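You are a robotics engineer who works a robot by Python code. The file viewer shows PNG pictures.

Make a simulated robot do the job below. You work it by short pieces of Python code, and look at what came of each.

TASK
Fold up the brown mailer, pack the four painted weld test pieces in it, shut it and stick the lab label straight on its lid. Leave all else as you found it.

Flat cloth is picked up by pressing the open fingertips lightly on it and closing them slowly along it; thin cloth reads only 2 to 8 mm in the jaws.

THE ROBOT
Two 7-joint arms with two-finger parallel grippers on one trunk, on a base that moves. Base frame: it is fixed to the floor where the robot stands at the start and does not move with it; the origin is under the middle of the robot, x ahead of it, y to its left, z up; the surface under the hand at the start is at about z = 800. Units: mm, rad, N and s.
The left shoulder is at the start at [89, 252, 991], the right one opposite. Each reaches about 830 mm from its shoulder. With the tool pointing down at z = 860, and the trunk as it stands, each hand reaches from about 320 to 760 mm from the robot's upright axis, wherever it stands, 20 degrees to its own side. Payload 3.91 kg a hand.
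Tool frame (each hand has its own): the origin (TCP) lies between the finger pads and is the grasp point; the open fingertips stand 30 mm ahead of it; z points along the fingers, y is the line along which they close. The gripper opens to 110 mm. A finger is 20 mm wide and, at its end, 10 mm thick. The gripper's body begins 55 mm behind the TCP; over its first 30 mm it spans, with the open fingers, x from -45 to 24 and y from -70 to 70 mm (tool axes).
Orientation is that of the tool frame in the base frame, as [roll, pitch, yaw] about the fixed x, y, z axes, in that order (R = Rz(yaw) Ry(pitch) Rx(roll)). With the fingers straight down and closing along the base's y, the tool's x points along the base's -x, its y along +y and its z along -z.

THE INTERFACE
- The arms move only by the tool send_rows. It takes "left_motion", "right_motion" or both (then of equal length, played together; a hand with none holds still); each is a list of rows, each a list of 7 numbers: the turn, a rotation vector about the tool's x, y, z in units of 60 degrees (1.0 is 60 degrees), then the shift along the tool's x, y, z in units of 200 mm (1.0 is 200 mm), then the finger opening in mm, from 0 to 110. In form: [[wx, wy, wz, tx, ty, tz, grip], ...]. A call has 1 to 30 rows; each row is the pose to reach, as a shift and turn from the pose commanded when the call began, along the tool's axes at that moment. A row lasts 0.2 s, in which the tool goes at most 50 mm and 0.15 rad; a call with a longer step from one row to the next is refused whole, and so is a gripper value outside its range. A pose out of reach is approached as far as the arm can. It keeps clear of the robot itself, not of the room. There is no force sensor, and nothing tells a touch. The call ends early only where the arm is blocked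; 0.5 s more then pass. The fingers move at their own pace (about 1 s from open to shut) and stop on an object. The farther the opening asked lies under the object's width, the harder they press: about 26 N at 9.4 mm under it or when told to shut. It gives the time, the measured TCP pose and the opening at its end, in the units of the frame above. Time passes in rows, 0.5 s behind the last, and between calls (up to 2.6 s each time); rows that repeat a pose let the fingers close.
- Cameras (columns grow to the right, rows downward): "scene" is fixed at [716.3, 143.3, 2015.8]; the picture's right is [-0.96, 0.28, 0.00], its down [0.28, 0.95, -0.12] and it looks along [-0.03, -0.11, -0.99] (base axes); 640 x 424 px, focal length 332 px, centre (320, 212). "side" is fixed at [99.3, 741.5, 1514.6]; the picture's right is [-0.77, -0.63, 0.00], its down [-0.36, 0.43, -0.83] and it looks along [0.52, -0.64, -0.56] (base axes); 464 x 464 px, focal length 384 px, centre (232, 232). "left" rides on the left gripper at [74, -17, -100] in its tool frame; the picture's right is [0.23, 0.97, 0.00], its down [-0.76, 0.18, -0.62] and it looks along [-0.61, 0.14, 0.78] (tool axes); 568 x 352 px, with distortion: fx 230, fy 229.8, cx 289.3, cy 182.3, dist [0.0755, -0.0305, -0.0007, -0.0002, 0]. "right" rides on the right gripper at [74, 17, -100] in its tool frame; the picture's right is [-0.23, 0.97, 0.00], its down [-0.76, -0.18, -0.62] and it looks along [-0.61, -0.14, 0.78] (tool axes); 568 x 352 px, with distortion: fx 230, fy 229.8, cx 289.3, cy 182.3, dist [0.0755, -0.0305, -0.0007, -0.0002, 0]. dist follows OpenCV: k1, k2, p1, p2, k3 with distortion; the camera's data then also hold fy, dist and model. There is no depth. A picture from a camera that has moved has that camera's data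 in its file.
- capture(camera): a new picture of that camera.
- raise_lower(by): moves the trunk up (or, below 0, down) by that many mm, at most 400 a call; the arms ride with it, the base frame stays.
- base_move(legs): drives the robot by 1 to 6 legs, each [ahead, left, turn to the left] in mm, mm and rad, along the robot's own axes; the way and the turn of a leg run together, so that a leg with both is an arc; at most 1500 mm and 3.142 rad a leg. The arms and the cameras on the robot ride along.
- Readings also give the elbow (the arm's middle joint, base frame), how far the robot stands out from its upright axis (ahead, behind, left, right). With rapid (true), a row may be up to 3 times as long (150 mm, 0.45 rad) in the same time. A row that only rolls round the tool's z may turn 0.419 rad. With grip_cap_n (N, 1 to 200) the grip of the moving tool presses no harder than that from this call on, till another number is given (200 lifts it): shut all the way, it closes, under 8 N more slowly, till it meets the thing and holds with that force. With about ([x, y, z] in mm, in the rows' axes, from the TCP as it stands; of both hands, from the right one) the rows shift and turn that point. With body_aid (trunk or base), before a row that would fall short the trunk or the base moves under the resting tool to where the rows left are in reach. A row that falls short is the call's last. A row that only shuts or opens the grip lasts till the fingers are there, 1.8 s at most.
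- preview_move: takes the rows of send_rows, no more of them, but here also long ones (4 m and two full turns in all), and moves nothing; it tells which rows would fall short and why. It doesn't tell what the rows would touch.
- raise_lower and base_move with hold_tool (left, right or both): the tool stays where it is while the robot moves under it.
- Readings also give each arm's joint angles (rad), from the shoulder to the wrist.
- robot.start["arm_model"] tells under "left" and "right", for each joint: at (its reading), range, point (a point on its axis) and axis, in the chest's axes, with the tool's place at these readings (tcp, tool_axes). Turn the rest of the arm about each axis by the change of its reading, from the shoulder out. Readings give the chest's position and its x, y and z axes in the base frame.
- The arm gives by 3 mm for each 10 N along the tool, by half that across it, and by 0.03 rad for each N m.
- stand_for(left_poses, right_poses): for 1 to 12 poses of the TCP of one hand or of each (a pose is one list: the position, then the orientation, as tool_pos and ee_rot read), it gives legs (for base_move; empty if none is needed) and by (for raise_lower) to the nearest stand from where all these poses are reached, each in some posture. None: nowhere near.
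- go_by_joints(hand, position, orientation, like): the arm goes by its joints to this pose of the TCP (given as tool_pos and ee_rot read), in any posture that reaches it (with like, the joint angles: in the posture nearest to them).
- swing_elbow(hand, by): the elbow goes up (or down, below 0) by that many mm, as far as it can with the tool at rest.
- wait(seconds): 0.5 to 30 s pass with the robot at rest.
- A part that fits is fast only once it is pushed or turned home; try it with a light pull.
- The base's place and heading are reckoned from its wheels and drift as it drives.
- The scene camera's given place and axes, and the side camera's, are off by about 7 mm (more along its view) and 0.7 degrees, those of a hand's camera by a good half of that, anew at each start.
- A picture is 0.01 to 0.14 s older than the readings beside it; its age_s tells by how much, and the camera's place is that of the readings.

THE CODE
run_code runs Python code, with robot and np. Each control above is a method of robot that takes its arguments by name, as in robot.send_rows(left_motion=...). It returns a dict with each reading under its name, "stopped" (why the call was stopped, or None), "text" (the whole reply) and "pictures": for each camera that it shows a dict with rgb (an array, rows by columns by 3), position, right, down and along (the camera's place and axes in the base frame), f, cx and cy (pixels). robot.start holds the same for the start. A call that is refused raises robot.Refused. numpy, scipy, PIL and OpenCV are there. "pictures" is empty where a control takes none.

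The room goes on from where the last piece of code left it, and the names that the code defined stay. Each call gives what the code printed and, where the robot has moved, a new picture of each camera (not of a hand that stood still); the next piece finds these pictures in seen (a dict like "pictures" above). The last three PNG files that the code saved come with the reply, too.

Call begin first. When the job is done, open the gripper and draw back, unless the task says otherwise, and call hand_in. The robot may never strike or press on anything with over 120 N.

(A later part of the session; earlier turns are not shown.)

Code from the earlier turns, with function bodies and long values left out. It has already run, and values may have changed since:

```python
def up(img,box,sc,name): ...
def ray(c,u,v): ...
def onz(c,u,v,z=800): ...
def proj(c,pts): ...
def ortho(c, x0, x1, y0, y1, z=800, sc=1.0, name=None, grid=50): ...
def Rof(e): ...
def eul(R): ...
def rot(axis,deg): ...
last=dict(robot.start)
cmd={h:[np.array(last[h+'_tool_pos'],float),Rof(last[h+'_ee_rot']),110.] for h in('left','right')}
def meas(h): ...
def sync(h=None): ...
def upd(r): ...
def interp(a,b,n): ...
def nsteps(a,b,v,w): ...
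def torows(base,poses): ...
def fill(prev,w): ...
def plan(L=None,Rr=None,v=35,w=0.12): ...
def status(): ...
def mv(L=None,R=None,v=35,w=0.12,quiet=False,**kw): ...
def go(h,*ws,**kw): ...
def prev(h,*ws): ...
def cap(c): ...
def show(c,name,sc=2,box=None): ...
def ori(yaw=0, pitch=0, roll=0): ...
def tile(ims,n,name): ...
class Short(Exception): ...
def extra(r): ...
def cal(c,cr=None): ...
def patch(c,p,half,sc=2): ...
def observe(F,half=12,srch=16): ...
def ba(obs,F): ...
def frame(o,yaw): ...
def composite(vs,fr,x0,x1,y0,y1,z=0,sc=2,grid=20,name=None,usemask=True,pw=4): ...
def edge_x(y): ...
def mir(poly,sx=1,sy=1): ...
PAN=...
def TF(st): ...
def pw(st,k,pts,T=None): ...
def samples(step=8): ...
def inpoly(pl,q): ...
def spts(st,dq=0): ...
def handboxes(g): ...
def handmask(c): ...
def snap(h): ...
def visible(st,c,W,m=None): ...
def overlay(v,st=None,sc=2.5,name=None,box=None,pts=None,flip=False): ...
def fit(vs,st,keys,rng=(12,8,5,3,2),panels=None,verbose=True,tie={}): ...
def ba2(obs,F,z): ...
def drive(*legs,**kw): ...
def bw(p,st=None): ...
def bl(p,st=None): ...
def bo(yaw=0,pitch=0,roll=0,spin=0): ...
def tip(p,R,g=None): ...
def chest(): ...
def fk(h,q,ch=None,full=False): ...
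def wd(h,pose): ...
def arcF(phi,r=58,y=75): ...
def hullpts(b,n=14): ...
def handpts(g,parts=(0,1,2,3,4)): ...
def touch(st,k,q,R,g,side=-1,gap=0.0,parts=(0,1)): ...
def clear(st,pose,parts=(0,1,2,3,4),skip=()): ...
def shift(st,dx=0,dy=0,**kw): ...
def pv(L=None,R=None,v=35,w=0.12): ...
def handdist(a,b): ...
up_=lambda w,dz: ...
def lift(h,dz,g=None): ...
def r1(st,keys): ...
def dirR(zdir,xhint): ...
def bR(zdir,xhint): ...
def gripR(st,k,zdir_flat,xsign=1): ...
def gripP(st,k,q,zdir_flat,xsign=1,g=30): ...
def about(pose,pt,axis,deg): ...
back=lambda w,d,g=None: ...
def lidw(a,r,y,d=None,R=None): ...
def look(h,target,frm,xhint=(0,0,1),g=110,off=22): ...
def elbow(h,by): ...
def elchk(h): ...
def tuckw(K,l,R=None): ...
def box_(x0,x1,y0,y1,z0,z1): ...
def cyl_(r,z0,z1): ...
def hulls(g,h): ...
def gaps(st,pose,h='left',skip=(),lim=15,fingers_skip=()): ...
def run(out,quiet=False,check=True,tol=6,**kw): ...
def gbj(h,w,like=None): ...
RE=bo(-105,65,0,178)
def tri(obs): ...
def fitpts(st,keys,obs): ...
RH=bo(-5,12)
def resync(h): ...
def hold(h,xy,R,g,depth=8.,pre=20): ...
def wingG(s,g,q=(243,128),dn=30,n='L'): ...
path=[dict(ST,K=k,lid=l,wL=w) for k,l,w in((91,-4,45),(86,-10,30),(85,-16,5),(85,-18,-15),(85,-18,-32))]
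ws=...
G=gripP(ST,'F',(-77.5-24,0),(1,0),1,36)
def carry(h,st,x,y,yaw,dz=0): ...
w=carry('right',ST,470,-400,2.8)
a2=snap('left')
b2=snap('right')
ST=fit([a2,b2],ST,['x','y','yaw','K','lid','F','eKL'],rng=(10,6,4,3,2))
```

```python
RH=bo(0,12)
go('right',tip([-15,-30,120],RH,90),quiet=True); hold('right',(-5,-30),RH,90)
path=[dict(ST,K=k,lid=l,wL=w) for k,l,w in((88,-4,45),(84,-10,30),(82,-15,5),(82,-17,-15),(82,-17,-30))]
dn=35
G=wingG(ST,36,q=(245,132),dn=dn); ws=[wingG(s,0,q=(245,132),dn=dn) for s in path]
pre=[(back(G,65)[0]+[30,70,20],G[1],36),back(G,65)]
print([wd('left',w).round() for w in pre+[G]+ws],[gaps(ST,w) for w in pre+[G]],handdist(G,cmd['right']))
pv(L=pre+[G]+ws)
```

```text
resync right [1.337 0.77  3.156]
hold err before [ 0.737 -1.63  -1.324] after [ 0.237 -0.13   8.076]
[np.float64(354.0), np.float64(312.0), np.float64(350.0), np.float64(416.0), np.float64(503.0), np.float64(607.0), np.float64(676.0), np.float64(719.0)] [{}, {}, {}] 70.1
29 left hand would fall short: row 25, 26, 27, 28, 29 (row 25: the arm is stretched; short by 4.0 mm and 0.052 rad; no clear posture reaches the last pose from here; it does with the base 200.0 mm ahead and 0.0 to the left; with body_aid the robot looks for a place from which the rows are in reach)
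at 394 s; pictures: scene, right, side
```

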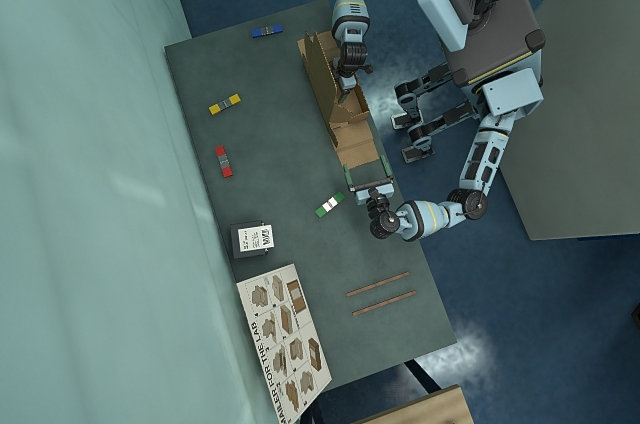

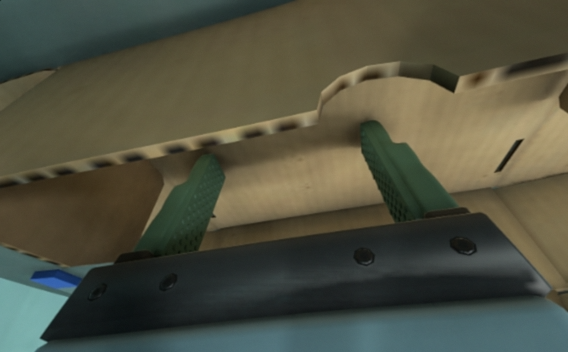

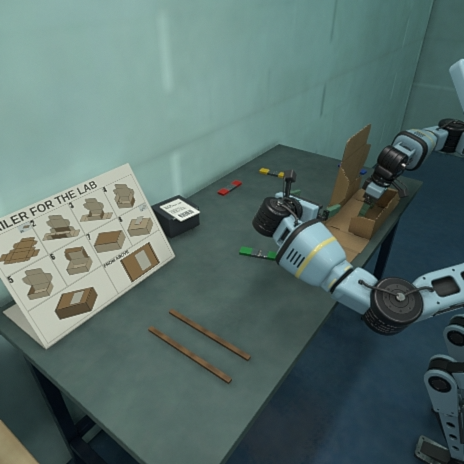

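```python
path=[dict(ST,K=k,lid=l,wL=w) for k,l,w in((91,4,30),(91,4,5),(91,4,-25),(91,2,0),(86,-6,12),(83,-14,14))]
for dn in(35,45):
    G=wingG(ST,36,q=(245,132),dn=dn); ws=[wingG(s,0,q=(245,132),dn=dn) for s in path]
    pre=[(back(G,65)[0]+[30,70,20],G[1],36),back(G,65)]
    print([wd('left',w).round() for w in pre+[G]+ws],[gaps(ST,w) for w in pre+[G]],handdist(G,cmd['right']))
    pv(L=pre+[G]+ws)
```

```text
[np.float64(354.0), np.float64(312.0), np.float64(350.0), np.float64(407.0), np.float64(493.0), np.float64(597.0), np.float64(518.0), np.float64(532.0), np.float64(571.0)] [{}, {}, {}] 70.1
30 every row is in reach
[np.float64(387.0), np.float64(348.0), np.float64(375.0), np.float64(424.0), np.float64(498.0), np.float64(590.0), np.float64(522.0), np.float64(547.0), np.float64(591.0)] [{}, {}, {}] 70.8
30 every row is in reach
at 394 s; pictures: scene, side
```

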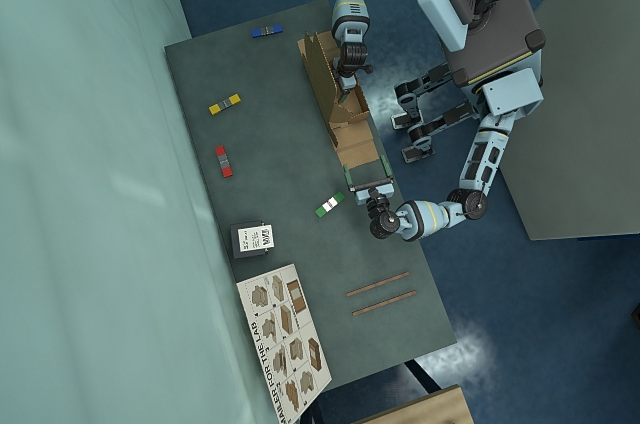

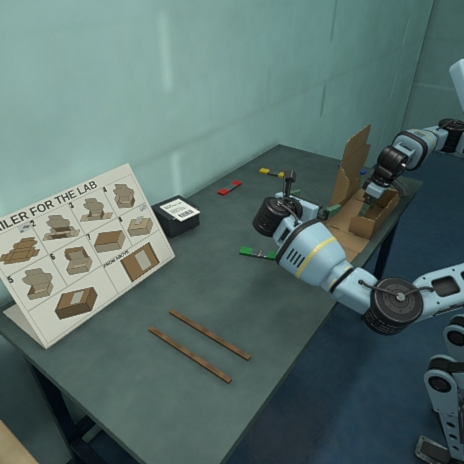

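```python
dn=40
path=[dict(ST,K=k,lid=l,wL=w) for k,l,w in((91,4,30),(91,4,5),(91,4,-28),(91,2,-5),(86,-6,4),(83,-15,6),(84,-10,4))]
G=wingG(ST,36,q=(245,132),dn=dn); ws=[wingG(s,0,q=(245,132),dn=dn) for s in path]
pre=[(back(G,65)[0]+[30,70,20],G[1],36),back(G,65)]
pv(L=pre+[G]+ws)
go('left',*pre,quiet=True); go('left',G,v=15,quiet=True); go('left',(None,None,0),quiet=True); print(last['left_finger_gap'])
go('left',*ws,v=10,w=0.07,quiet=True)
go('left',(None,None,40),quiet=True); go('left',back(cmd['left'],75),v=20,quiet=True)
go('left',look('left',[60,80,70],[20,420,300]),quiet=True)
a2=snap('left')
st=fit([a2],path[-1],['K','lid','wL'],rng=(10,6,4,3,2)); st=fit([a2],st,['x','y','yaw','K','lid','wL','eKL'],rng=(3,2))
overlay(a2,st,2,'a.png',box=(100,0,480,240));
```

```text
30 every row is in reach
2.5
fit n 238 med 0.25 {'K': (np.float64(82.5), np.float64(0.3)), 'lid': (np.float64(-4.1), np.float64(0.6)), 'wL': (np.float64(3.5), np.float64(0.7))}
fit n 243 med 0.19 {'x': (np.float64(467.9), np.float64(0.2)), 'y': (np.float64(-398.3), np.float64(0.5)), 'yaw': (np.float64(2.8), np.float64(0.1)), 'K': (np.float64(81.7), np.float64(0.4)), 'lid': (np.float64(-3.4), np.float64(0.7)), 'wL': (np.float64(4.2), np.float64(0.7)), 'eKL': (np.float64(8.7), np.float64(0.5))}
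at 411 s; pictures: scene, left, side, a.png
```

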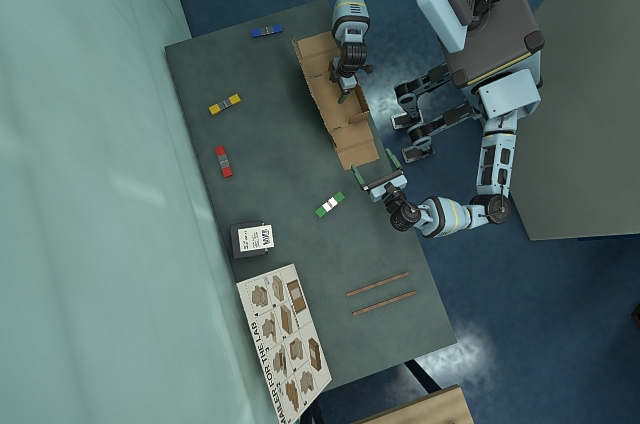

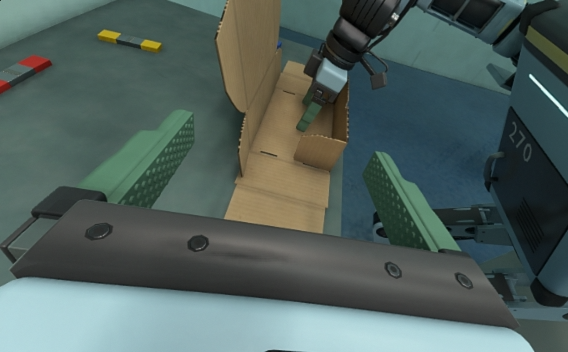

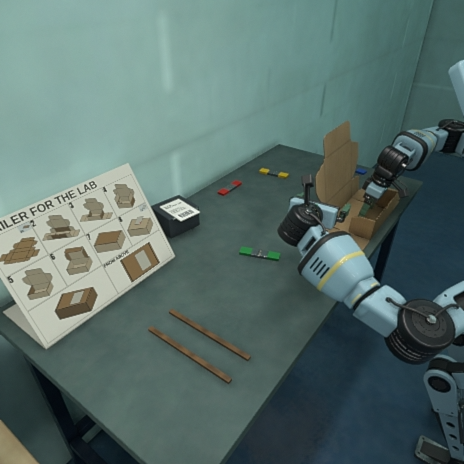

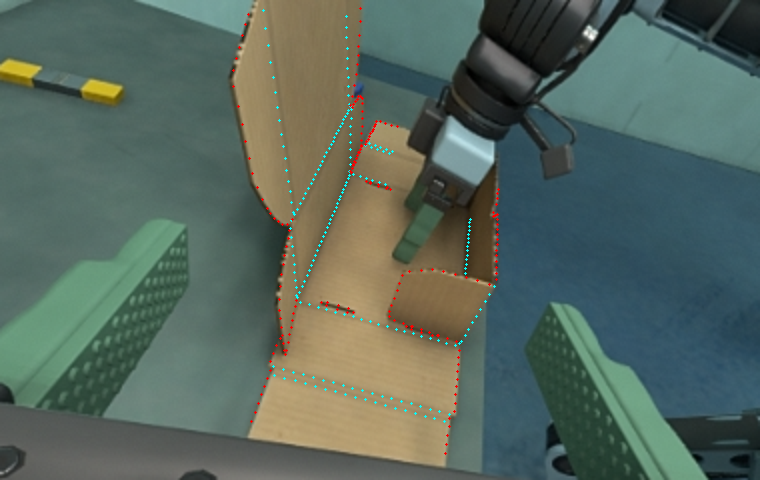

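```python
ST=st
RE=bo(-105,62,0,180)
angs=(-8,12,30,50,70,90,110,122,134)
ws=[touch(dict(ST,K=83,eKL=a),'eKL',(77.5+25,115+50),RE,0) for a in angs]
print([min(gaps(dict(ST,K=83,eKL=a),w,fingers_skip=['eKL'],lim=99).items(),key=lambda t:t[1]) for w,a in zip(ws,angs)],handdist(ws[-1],cmd['right']))
go('left',tip([115,250,110],RE,0),back(ws[0],45),quiet=True); go('left',ws[0],v=15,quiet=True)
go('left',*ws[1:4],v=8)
a1=snap('left'); s1=fit([a1],dict(ST,K=84,eKL=50),['K','eKL'],rng=(8,6,4,2))
overlay(a1,s1,1.5,'a.png');
```

```text
[('table', 14.6), ('sL', 10.3), ('sL', 12.2), ('sL', 13.6), ('wL', 11.8), ('wL', 9.4), ('wL', 5.4), ('wL', 0.8), ('wL', -4.1)] 61.8
 left: p=[ 516.3 -213.6  844.3] err=[1.241 1.278 0.066] rerr=[ 0.  -0.2  0.3] gap=0.1 q=[1.765, 0.709, -1.054, 1.262, -0.894, 1.417, -1.36] el=[260.6, 58.1, 911.1]
 right: p=[ 459.5 -429.2  834.5] err=[-0.063  0.37   8.076] rerr=[ 0.  -0.3  0.2] gap=89.2 q=[2.269, 0.347, -1.635, 1.738, -1.709, 1.471, -1.796] el=[333.9, -727.8, 1033.1]
fit n 103 med 0.25 {'K': (np.float64(86.2), np.float64(0.1)), 'eKL': (np.float64(47.4), np.float64(0.5))}
at 417 s; pictures: scene, left, side, a.png
```

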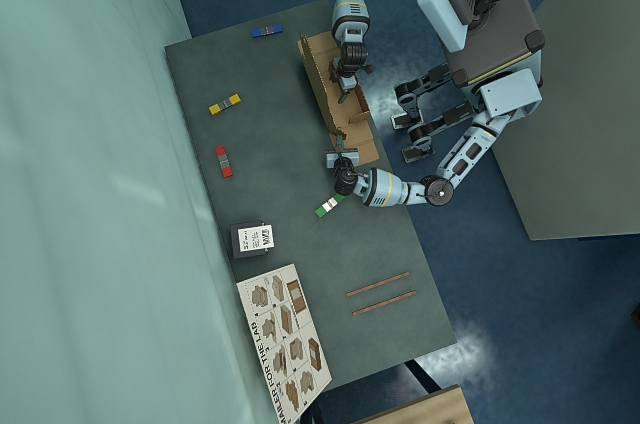

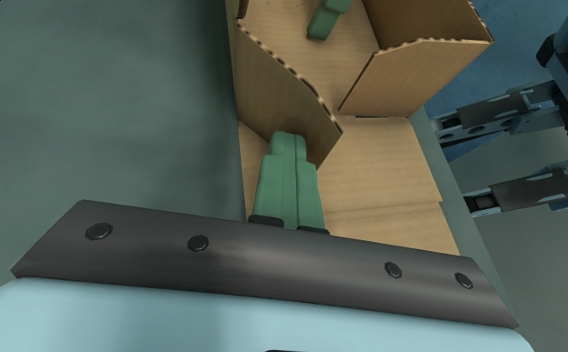

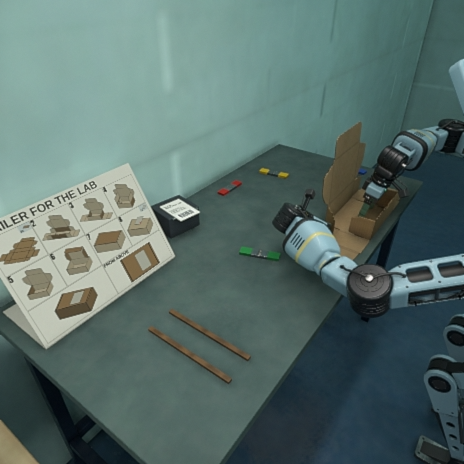

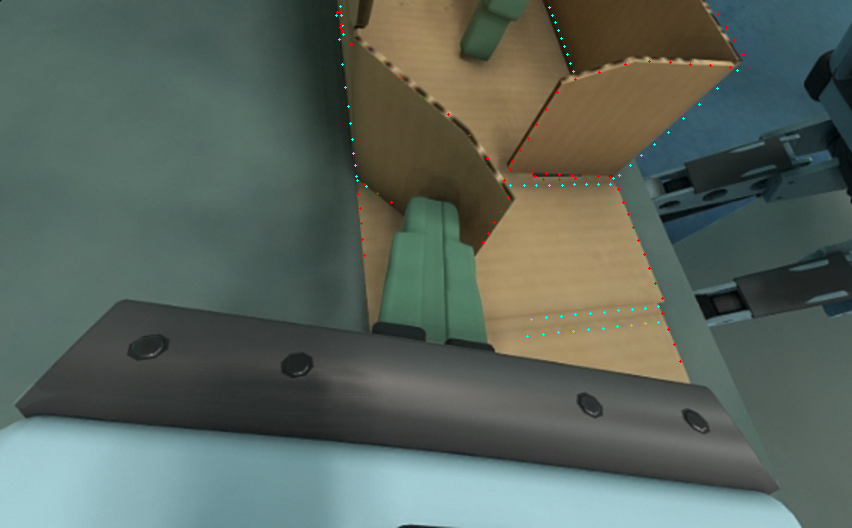

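```python
RE2=bo(-85,64,0,180)
ws=[touch(dict(ST,K=86,eKL=a),'eKL',(77.5+27,115+50),R,0) for a,R in((70,bo(-98,63,0,180)),(90,bo(-90,64,0,180)),(110,RE2),(122,RE2),(134,RE2))]
print([min(gaps(dict(ST,K=86,eKL=a),w,fingers_skip=['eKL'],lim=99).items(),key=lambda t:t[1]) for w,a in zip(ws,(70,90,110,122,134))])
go('left',*ws,v=8,w=0.06,quiet=True)
a1=snap('left'); s1=fit([a1],dict(ST,K=86,eKL=132),['K','eKL'],rng=(8,6,4,2))
go('left',ws[3],ws[2],ws[1],ws[0],v=6,quiet=True)
go('left',back(ws[0],90),quiet=True); go('left',look('left',[30,100,40],[10,330,330],g=110),quiet=True)
a2=snap('left'); st=fit([a2],dict(ST,K=85,eKL=90),['K','lid','eKL'],rng=(10,8,6,4,2)); st=fit([a2],st,['x','y','yaw','K','lid','eKL','F','eFL','wL'],rng=(4,3,2))
tile([overlay(a1,s1,1.5),overlay(a2,st,1.5)],2,'a.png')
```

```text
[('sL', 14.6), ('base', 15.1), ('base', 15.0), ('base', 14.9), ('wL', 11.2)]
fit n 114 med 0.48 {'K': (np.float64(88.1), np.float64(0.2)), 'eKL': (np.float64(131.7), np.float64(0.4))}
fit n 199 med 0.25 {'K': (np.float64(87.4), np.float64(0.5)), 'lid': (np.float64(-2.9), np.float64(0.8)), 'eKL': (np.float64(91.2), np.float64(0.9))}
fit n 199 med 0.22 {'x': (np.float64(467.8), np.float64(0.2)), 'y': (np.float64(-399.7), np.float64(0.4)), 'yaw': (np.float64(3.0), np.float64(0.1)), 'K': (np.float64(86.8), np.float64(0.6)), 'lid': (np.float64(-2.6), np.float64(0.9)), 'eKL': (np.float64(89.5), np.float64(1.1)), 'F': (np.float64(88.6), np.float64(0.3)), 'eFL': (np.float64(90.9), np.float64(0.9)), 'wL': (np.float64(4.8), np.float64(1.2))}
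at 425 s; pictures: scene, left, side, a.png
```

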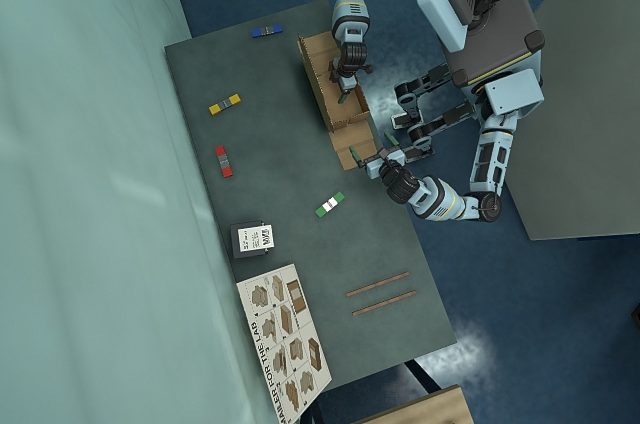

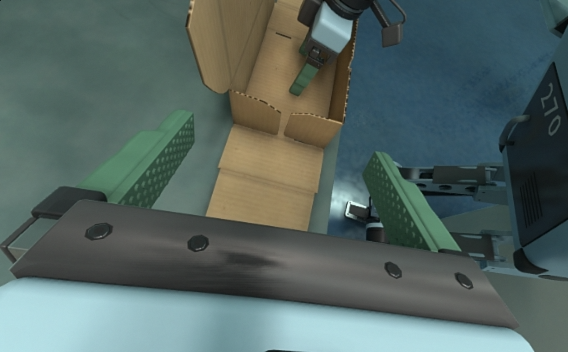

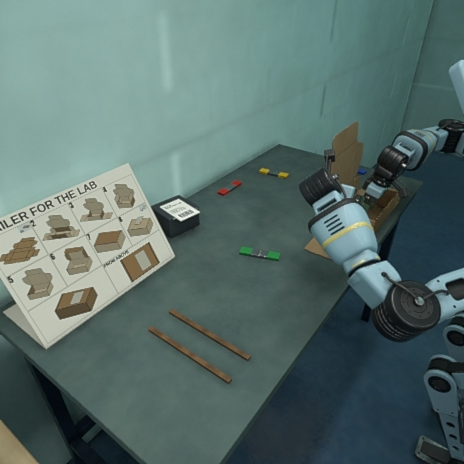

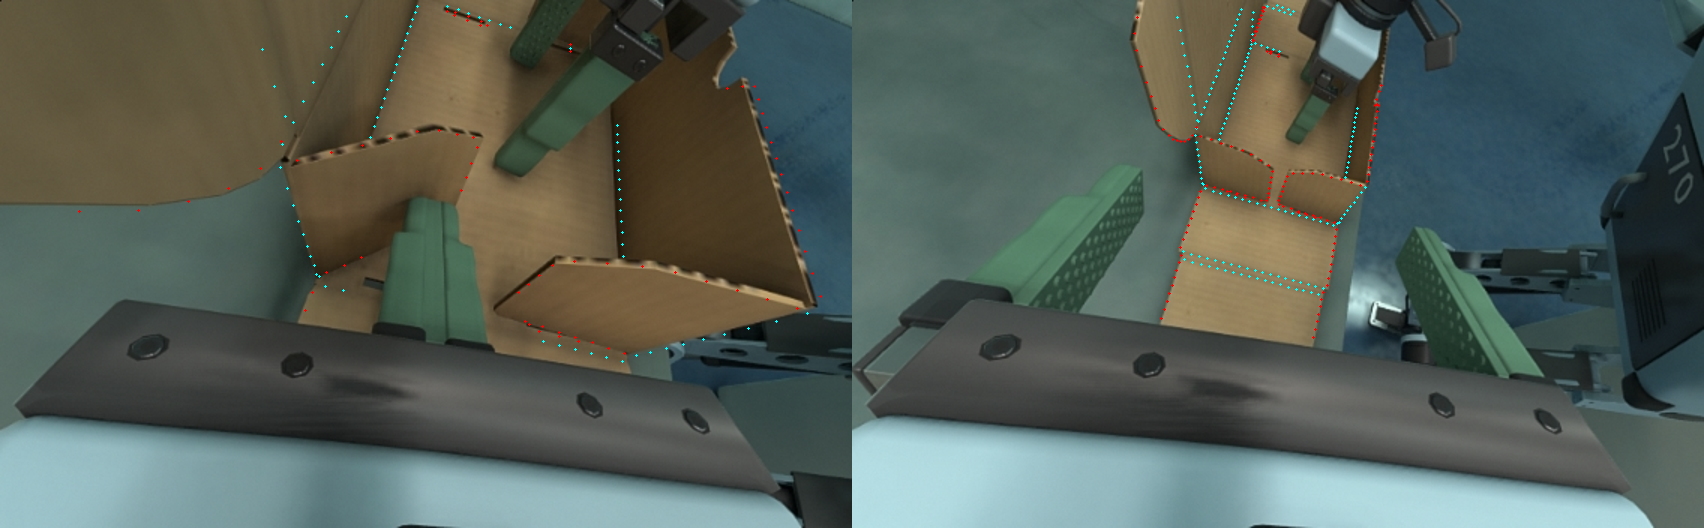

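```python
ST=st
def gripfront(h,y=0,sg=1):
    G=gripP(ST,'F',(-77.5-24,y),(1,0),sg,36)
    go(h,back(G,85),quiet=True); resync(h); go(h,back(G,80),G,v=15,quiet=True); go(h,(None,None,0),quiet=True); print('gap',last[h+'_finger_gap'])
    return (G[0],G[1],0)
RA=bo(-90,62,0,180)
go('left',tip([-15,330,130],RA,0),quiet=True)
lift('right',70); go('right',tip([-40,-10,130],bo(-10,10),36),quiet=True)
G0=gripfront('right',0)
go('right',up_(G0,72),v=15,quiet=True)
go('left',tip([-15,310,24],RA,0),v=20,quiet=True); resync('left')
a2=snap('left'); b2=snap('right')
sl=fit([a2,b2],dict(ST,z=801.5+68,pit=3,F=85),['x','y','z','yaw','pit','rol','F','K','sL'],rng=(12,8,6,4,2))
print(bl(pw(sl,'iL',(-15,277))),last['left_elbow'])
overlay(a2,sl,1.5,'a.png');
```

```text
gap 2.8
fit n 29 med 0.09 {'x': (np.float64(466.0), np.float64(0.4)), 'y': (np.float64(-384.8), np.float64(2.7)), 'z': (np.float64(872.8), np.float64(2.4)), 'yaw': (np.float64(1.9), np.float64(0.5)), 'pit': (np.float64(-0.4), np.float64(0.6)), 'rol': (np.float64(3.3), np.float64(0.9)), 'F': (np.float64(87.7), np.float64(0.6)), 'K': (np.float64(91.9), np.float64(20.0)), 'sL': (np.float64(-3.3), np.float64(2.1))}
[-10.664 291.973  78.191] [123.5, 166.3, 940.2]
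at 439 s; pictures: scene, right, left, side, a.png
```

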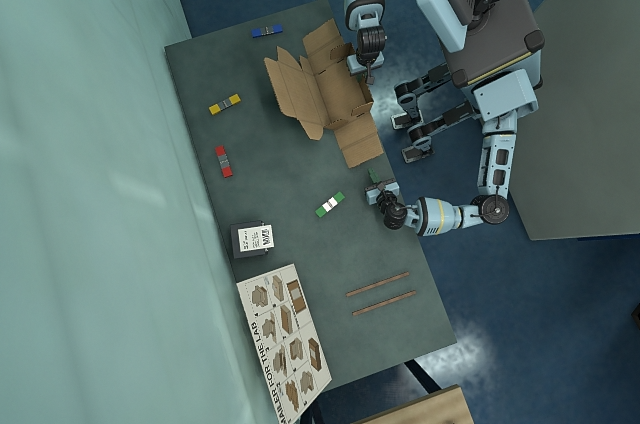

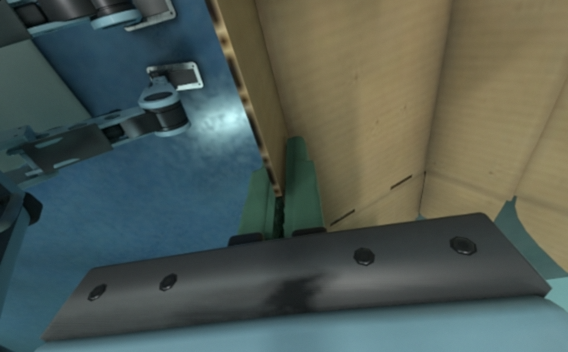

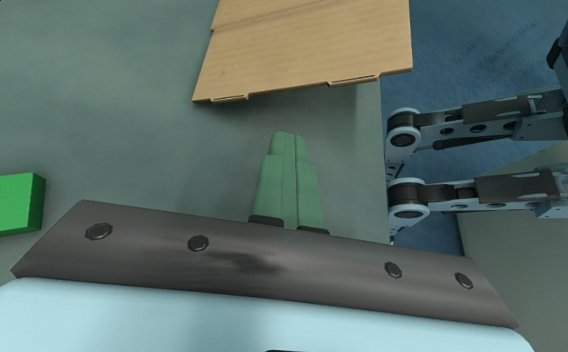

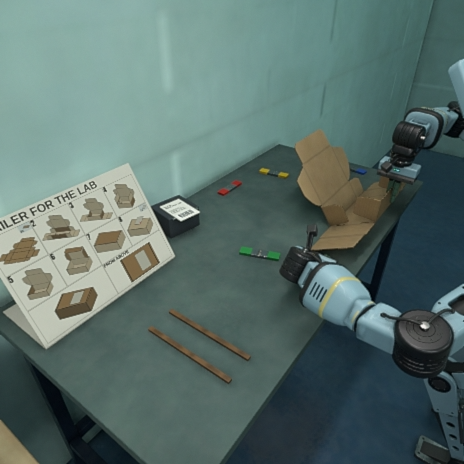

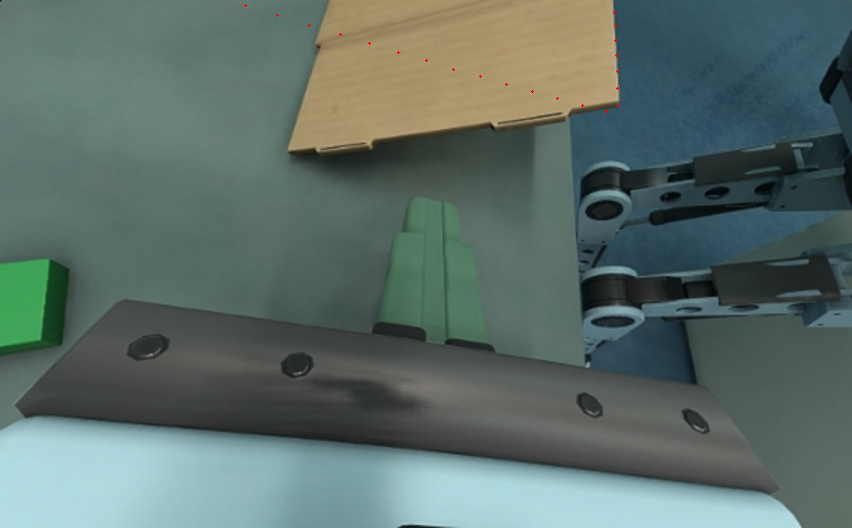

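```python
h=pw(ST,'base',(-77.5,0))+[0,0,72]; pit=26
c_=h+rot('z',ST['yaw'])@rot('y',pit)@[77.5,0,0]
sl=fit([a2,b2],dict(ST,x=c_[0],y=c_[1],z=c_[2],pit=pit,F=88-pit,K=80),['x','y','z','yaw','pit','rol','F','K','sL'],rng=(20,12,8,6,4,2))
print(bl(pw(sl,'iL',[(-71,277),(-15,277),(71,277)])))
tile([overlay(a2,sl,1.5),overlay(b2,sl,1.5)],2,'a.png')
```

```text
fit n 100 med 0.25 {'x': (np.float64(456.4), np.float64(0.2)), 'y': (np.float64(-394.9), np.float64(0.7)), 'z': (np.float64(839.6), np.float64(0.8)), 'yaw': (np.float64(2.4), np.float64(0.2)), 'pit': (np.float64(30.7), np.float64(0.3)), 'rol': (np.float64(-0.6), np.float64(0.2)), 'F': (np.float64(57.3), np.float64(0.3)), 'K': (np.float64(88.5), np.float64(0.7)), 'sL': (np.float64(1.9), np.float64(0.4))}
[[-84.66  293.113  78.796]
 [-30.499 266.097  43.8  ]
 [ 39.033 284.09    3.931]]
at 439 s; pictures: a.png
```

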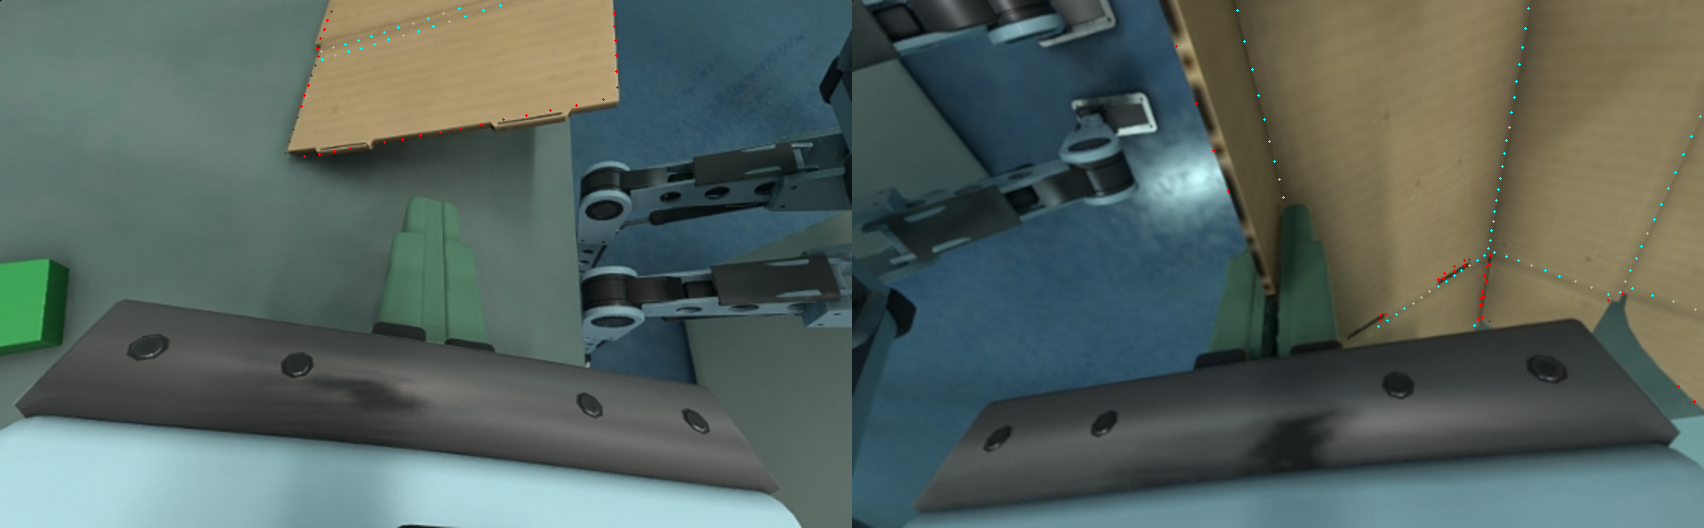

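```python
wi=tip([-46,243,16],RA,0); print(gaps(sl,wi))
go('left',tip([-46,300,16],RA,0),wi,v=15,quiet=True)
mv(L=[tip([-44,243,30],RA,0),tip([-40,240,44],RA,0)],R=[up_(G0,36),up_(G0,0)],v=8,quiet=True)
a2=snap('left'); b2=snap('right')
sl=fit([a2,b2],dict(ST,F=88,sL=20,rL=4,iL=4),['x','y','z','yaw','rol','F','K','sL','iL'],rng=(16,12,8,6,4,2),tie={'rL':'iL'})
tile([overlay(a2,sl,1.5),overlay(b2,sl,1.5)],2,'a.png')
```

```text
{'iL': 0.1, 'table': 8.7}
fit n 133 med 0.18 {'x': (np.float64(465.7), np.float64(0.2)), 'y': (np.float64(-398.5), np.float64(0.4)), 'z': (np.float64(798.5), np.float64(0.3)), 'yaw': (np.float64(3.1), np.float64(0.1)), 'rol': (np.float64(2.3), np.float64(0.2)), 'F': (np.float64(88.4), np.float64(0.2)), 'K': (np.float64(84.0), np.float64(0.6)), 'sL': (np.float64(18.9), np.float64(0.4)), 'iL': (np.float64(4.8), np.float64(0.3))}
at 443 s; pictures: scene, right, left, side, a.png
```

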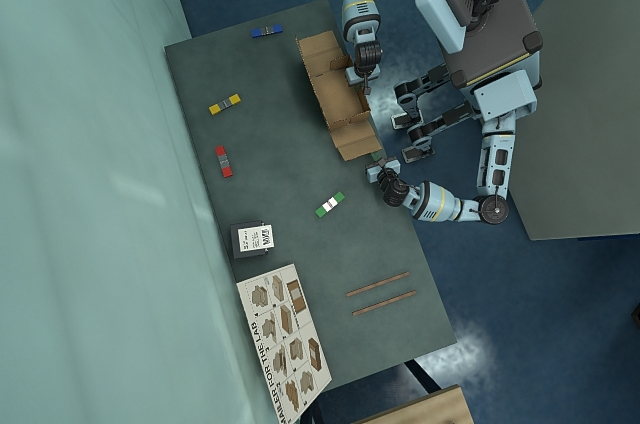

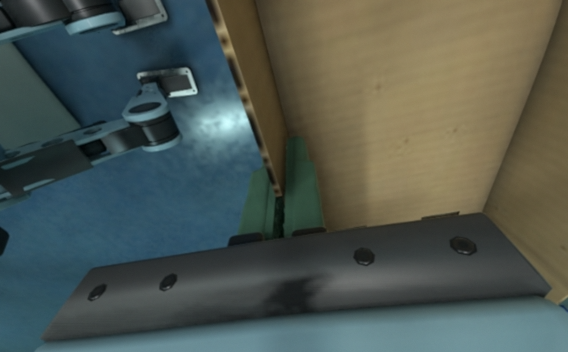

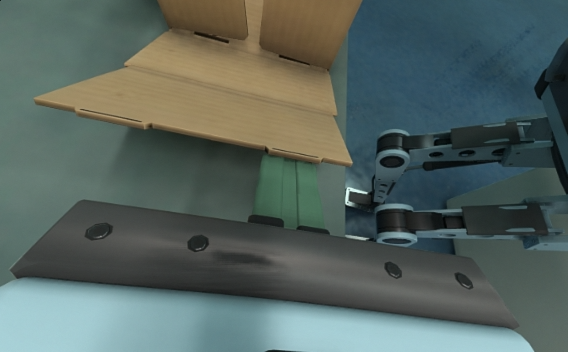

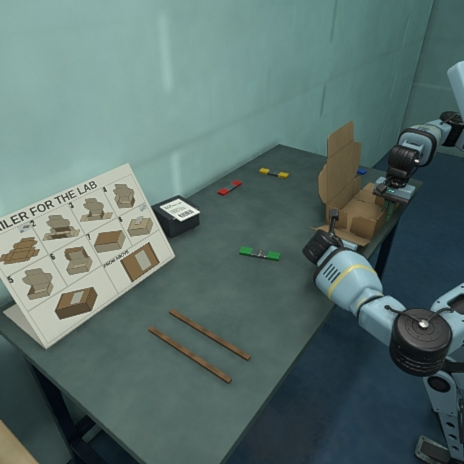

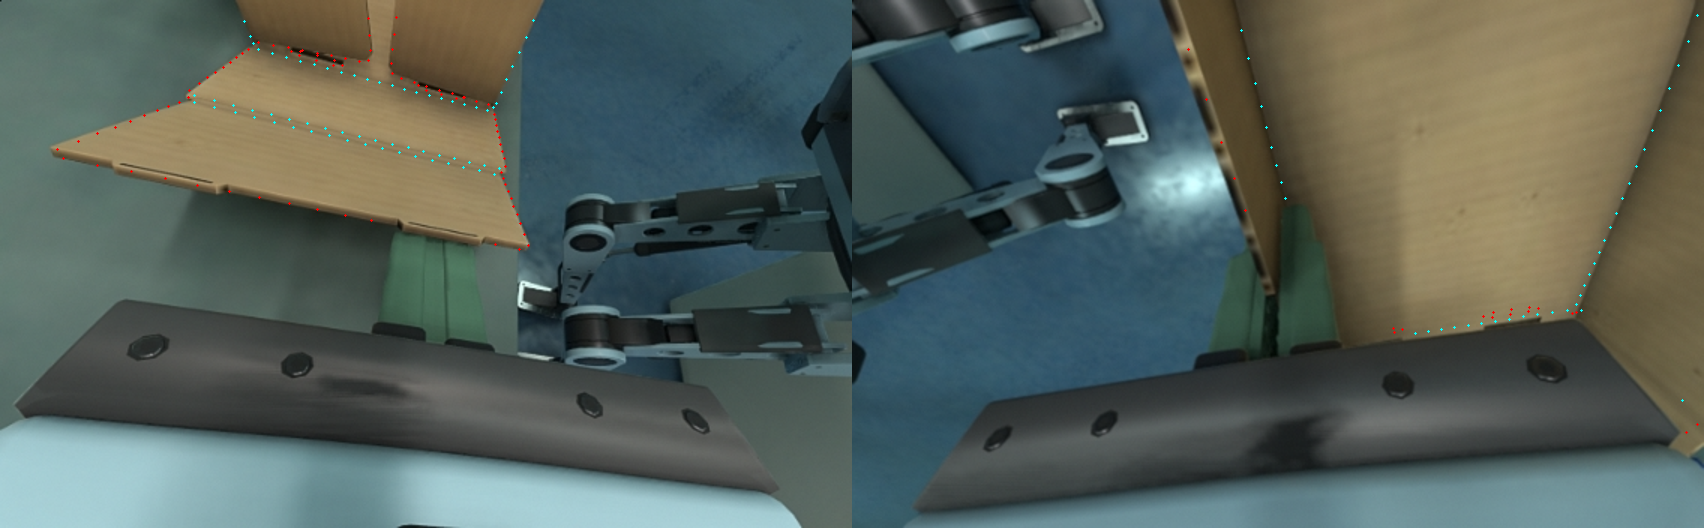

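```python
ST=dict(ST,x=sl['x'],y=sl['y'],yaw=sl['yaw'],K=85)
go('right',up_(G0,-3),v=4,quiet=True)
def sidew(a,d,R,n='L',x=-38,q=246,g=0,parts=(0,1)):
    sy=1 if n=='L' else -1
    s=dict(ST,**{'s'+n:a,'r'+n:d,'i'+n:d}); return touch(s,'i'+n,(x,q*sy),R,g,parts=parts),s
seq=[(22,6),(35,9),(50,12),(63,13),(76,13)]
ws=[]
for a,d in seq:
    w,s=sidew(a,d,RA); ws.append(w); print(a,bl(w[0]+30*RA[:,2]),gaps(s,w,fingers_skip=['iL']),handdist(w,cmd['right']))
print(bl(cmd['left'][0]+30*RA[:,2]))
go('left',*ws,v=8)
a1=snap('left'); s1=fit([a1],s,['sL','iL','K'],rng=(12,8,6,4,2),tie={'rL':'iL'})
go('left',ws[3],ws[2],sidew(40,5,RA)[0],sidew(25,0,RA)[0],v=7,quiet=True)
go('left',back(cmd['left'],70),quiet=True); go('left',look('left',[0,140,50],[-60,400,260],g=110),quiet=True)
a2=snap('left'); st=fit([a2],dict(ST,sL=42,rL=3,iL=3),['sL','iL'],rng=(16,12,8,6,4,2),tie={'rL':'iL'})
st=fit([a2],st,['x','y','yaw','sL','iL','K','eKL','eFL'],rng=(4,3,2),tie={'rL':'iL'})
tile([overlay(a1,s1,1.5),overlay(a2,st,1.5)],2,'a.png')
```

```text
22 [-38.    238.608  46.966] {} 164.4
35 [-38.    221.371  77.475] {} 135.6
50 [-38.    191.603 104.856] {} 98.9
63 [-38.    162.442 119.143] {} 67.5
76 [-38.    132.455 125.652] {} 37.1
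[-37.537 238.767  44.   ]
 left: p=[ 418.8 -240.3  940.7] err=[-0.47   1.483 -0.536] rerr=[-0.1  0.1 -0. ] gap=0.0 q=[1.831, 1.035, -1.04, 1.965, -0.96, 0.988, -0.777] el=[196.1, 130.7, 954.8]
 right: p=[ 387.6 -405.1  853.7] err=[-1.523 -1.359  1.216] rerr=[ 0.1  0.1 -0.2] gap=2.7 q=[2.372, 0.286, -1.66, 1.808, -1.433, 1.492, -0.11] el=[334.6, -707.2, 1063.7]
fit n 97 med 0.25 {'sL': (np.float64(81.3), np.float64(0.3)), 'iL': (np.float64(6.2), np.float64(0.3)), 'K': (np.float64(79.7), np.float64(0.8))}
fit n 180 med 0.25 {'sL': (np.float64(51.3), np.float64(0.9)), 'iL': (np.float64(-8.5), np.float64(0.9))}
fit n 181 med 0.21 {'x': (np.float64(466.0), np.float64(0.2)), 'y': (np.float64(-400.2), np.float64(0.5)), 'yaw': (np.float64(2.9), np.float64(0.1)), 'sL': (np.float64(49.3), np.float64(0.8)), 'iL': (np.float64(-6.8), np.float64(0.8)), 'K': (np.float64(83.0), np.float64(0.4)), 'eKL': (np.float64(90.0), np.float64(1.2)), 'eFL': (np.float64(89.3), np.float64(1.6))}
at 455 s; pictures: scene, left, side, a.png
```

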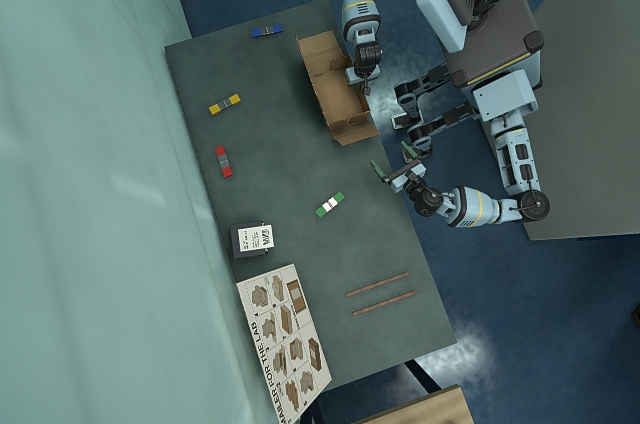

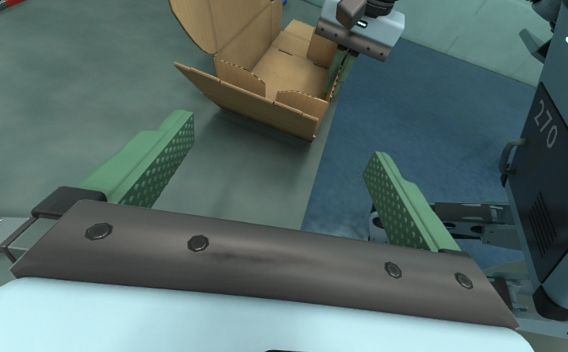

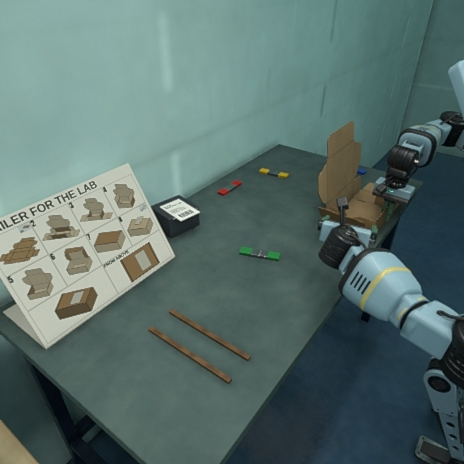

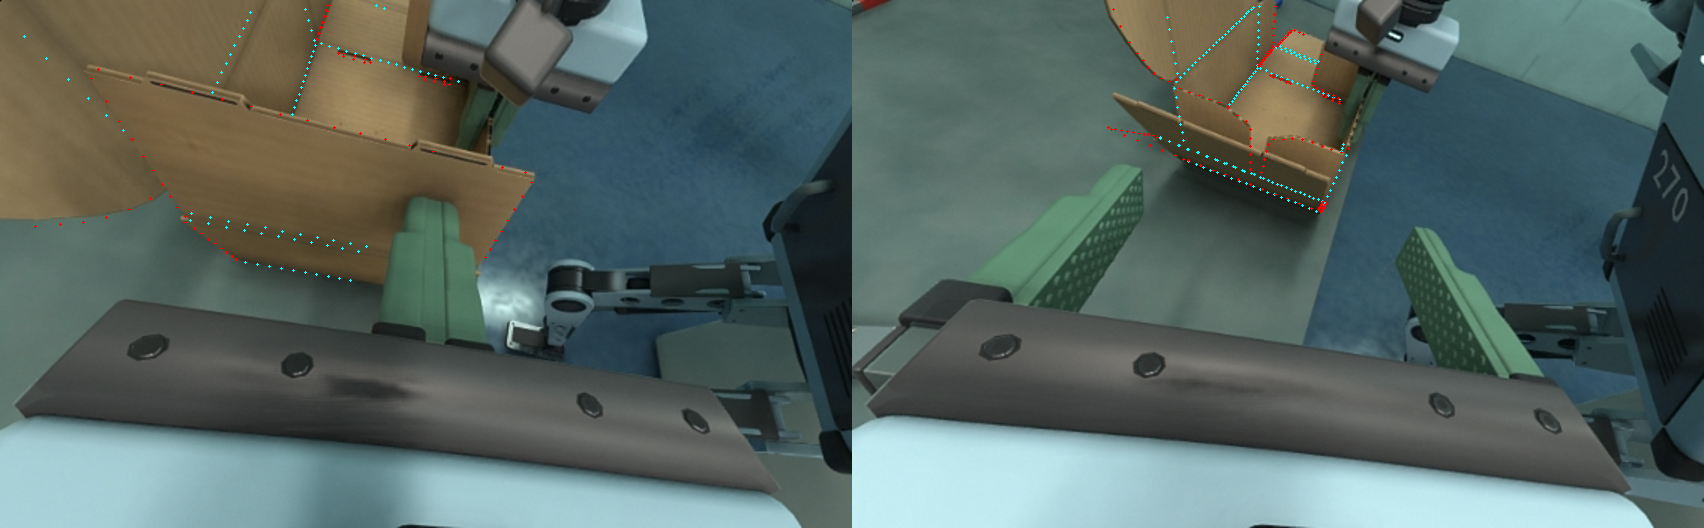

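```python
ST=dict(st,sL=49,rL=1,iL=1,F=88.4)
go('right',up_(G0,0),v=4,quiet=True); go('right',(None,None,16),quiet=True)
G1=gripP(ST,'F',(-77.5-24,-65),(1,0),1,16)
go('right',G1,v=15,quiet=True); resync('right'); go('right',G1,quiet=True); go('right',(None,None,0),quiet=True); print(last['right_finger_gap'])
G1=(G1[0],G1[1],0); go('right',up_(G1,-3.5),v=4,quiet=True)
def rollw(n,a,phi,tau,g,c=0.5,d=50,x=-5,pitch=0,split=0.5):
    sy=1 if n=='L' else -1
    s=dict(ST,**{'s'+n:a,'r'+n:phi*split,'i'+n:phi*(1-split)}); R=bo(0,pitch,-sy*tau)
    Rk,tk=TF(s)['i'+n]; gg=40. if g is None else g
    fi=1 if n=='L' else 0
    p=Rk@np.array([x,sy*(204+d),0.])+tk-R@np.array([0,-sy*(gg/2+5),30])
    l=(handpts(gg,(fi,))@R.T+p-tk)@Rk; ins=inpoly(PAN['i'+n][3],l)
    p=p-(1.5-(-l[ins,2]).min())*Rk[:,2]
    if g is None:
        yin=sy*bl(p)[1]-gg/2; g=119.5+c-yin; p=p+R[:,1]*sy*(g-gg)/2
    return (p,R,g),s
seq=[(38,0,46,20,0),(55,8,45,20,0),(70,13,42,20,0),(82,14,36,25,0),(89,22,30,30,0),(90,45,22,40,0),(90,70,10,54,0),(90,90,0,None,5),(90,110,0,None,4),(90,130,0,None,2),(90,148,0,None,1),(90,162,0,None,.5),(90,172,0,None,.5)]
WS=[];SS_=[]
for a,phi,tau,g,c in seq:
    w,s=rollw('L',a,phi,tau,g,c); WS.append(w); SS_.append(s); print(a,phi,bl(w[0]+30*w[1][:,2]).round(1),round(w[2],1),gaps(s,w,lim=10),handdist(w,cmd['right']))
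pre=[tip([-20,300,200],bo(45,20,0),20),(WS[0][0]+[0,30,30],WS[0][1],20)]
pv(L=pre+WS)
```

```text
2.7
38 0 [ -5.  243.4  62.9] 20 {'iL': -0.2} 213.3
55 8 [ -5.  205.7 101.9] 20 {'iL': 0.4} 168.8
70 13 [ -5.  169.3 120. ] 20 {'iL': 0.3} 131.3
82 14 [ -5.  143.1 125.2] 25 {'iL': 0.1} 102.8
89 22 [ -5.  121.7 124.2] 30 {'iL': -0.3} 79.5
90 45 [ -5.  105.2 113.8] 40 {'iL': 0.1} 60.4
90 70 [-5.  98.8 98.3] 54 {'rL': 9.5, 'iL': 0.1} 34.0
90 90 [-5.  95.9 85.2] 57.2 {'sL': 5.7, 'rL': 5.7, 'iL': 0.0} 18.4
90 110 [-5.  95.9 68.5] 55.1 {'eFL': 6.2, 'eKL': 7.0, 'sL': 4.0, 'rL': 4.0, 'iL': 0.8} 18.2
90 130 [-5.  98.  52.9] 47.1 {'eFL': 4.1, 'eKL': 5.0, 'sL': 2.0, 'rL': 2.0, 'iL': 0.8} 17.5
90 148 [ -5.  102.2  40.8] 36.6 {'eFL': 3.1, 'eKL': 4.0, 'sL': 1.0, 'rL': 1.0, 'iL': -0.2} 17.4
90 162 [ -5.  106.8  33.6] 26.3 {'eFL': 2.6, 'eKL': 3.5, 'sL': 0.5, 'rL': 0.5, 'iL': 0.1} 18.1
90 172 [ -5.  110.8  29.9] 18.3 {'eFL': 2.6, 'eKL': 3.5, 'sL': 0.5, 'rL': 0.5, 'iL': 0.2} 19.5
30 every row is in reach
at 460 s; pictures: scene, right, side
```

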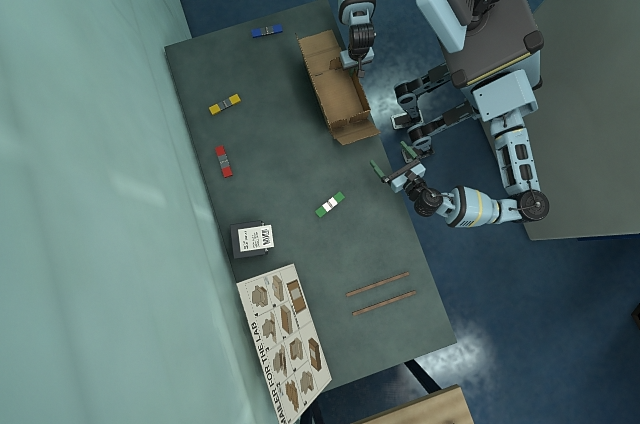

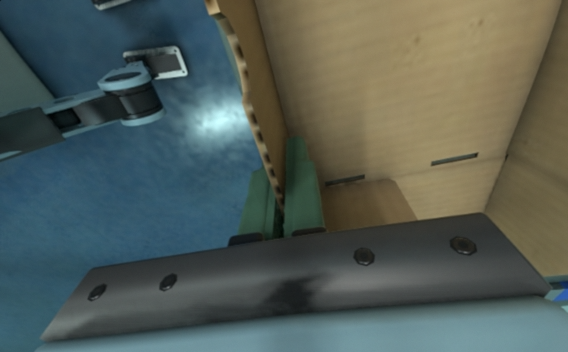

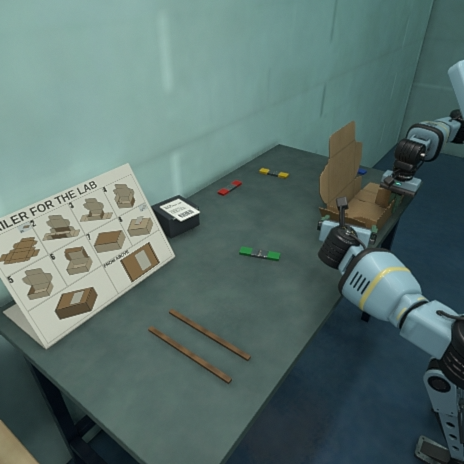

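```python
go('left',*pre,quiet=True); resync('left'); go('left',WS[0],v=15,quiet=True)
go('left',*WS[1:5],v=8,w=0.06,quiet=True); print(meas('left')[0]-cmd['left'][0],meas('right')[0]-cmd['right'][0])
go('left',*WS[5:8],v=7,w=0.06)
a1=snap('left'); b1=snap('right'); s1=fit([a1,b1],SS_[7],['x','y','yaw','sL','rL','iL','K'],rng=(10,8,6,4,2))
overlay(a1,s1,2,'a.png');
```

```text
[-1.132  0.11   0.808] [-1.018  0.275  1.921]
 left: p=[ 456.  -303.3  918.5] err=[-0.175  1.349  1.843] rerr=[-0.3 -0.2 -0.1] gap=57.5 q=[2.398, 0.428, -1.55, 1.627, -1.374, 1.662, -1.887] el=[316.7, -27.9, 1071.4]
 right: p=[ 389.3 -468.7  853.9] err=[-1.018  0.375  1.921] rerr=[-0.  -0.3 -0.1] gap=2.7 q=[2.377, 0.476, -1.674, 1.937, -1.452, 1.492, -0.169] el=[318.0, -767.7, 1058.2]
fit n 130 med 0.24 {'x': (np.float64(462.4), np.float64(0.1)), 'y': (np.float64(-397.9), np.float64(0.3)), 'yaw': (np.float64(2.5), np.float64(0.0)), 'sL': (np.float64(89.3), np.float64(1.3)), 'rL': (np.float64(31.5), np.float64(13.9)), 'iL': (np.float64(56.2), np.float64(14.2)), 'K': (np.float64(125.2), np.float64(0.1))}
at 475 s; pictures: scene, left, side, a.png
```

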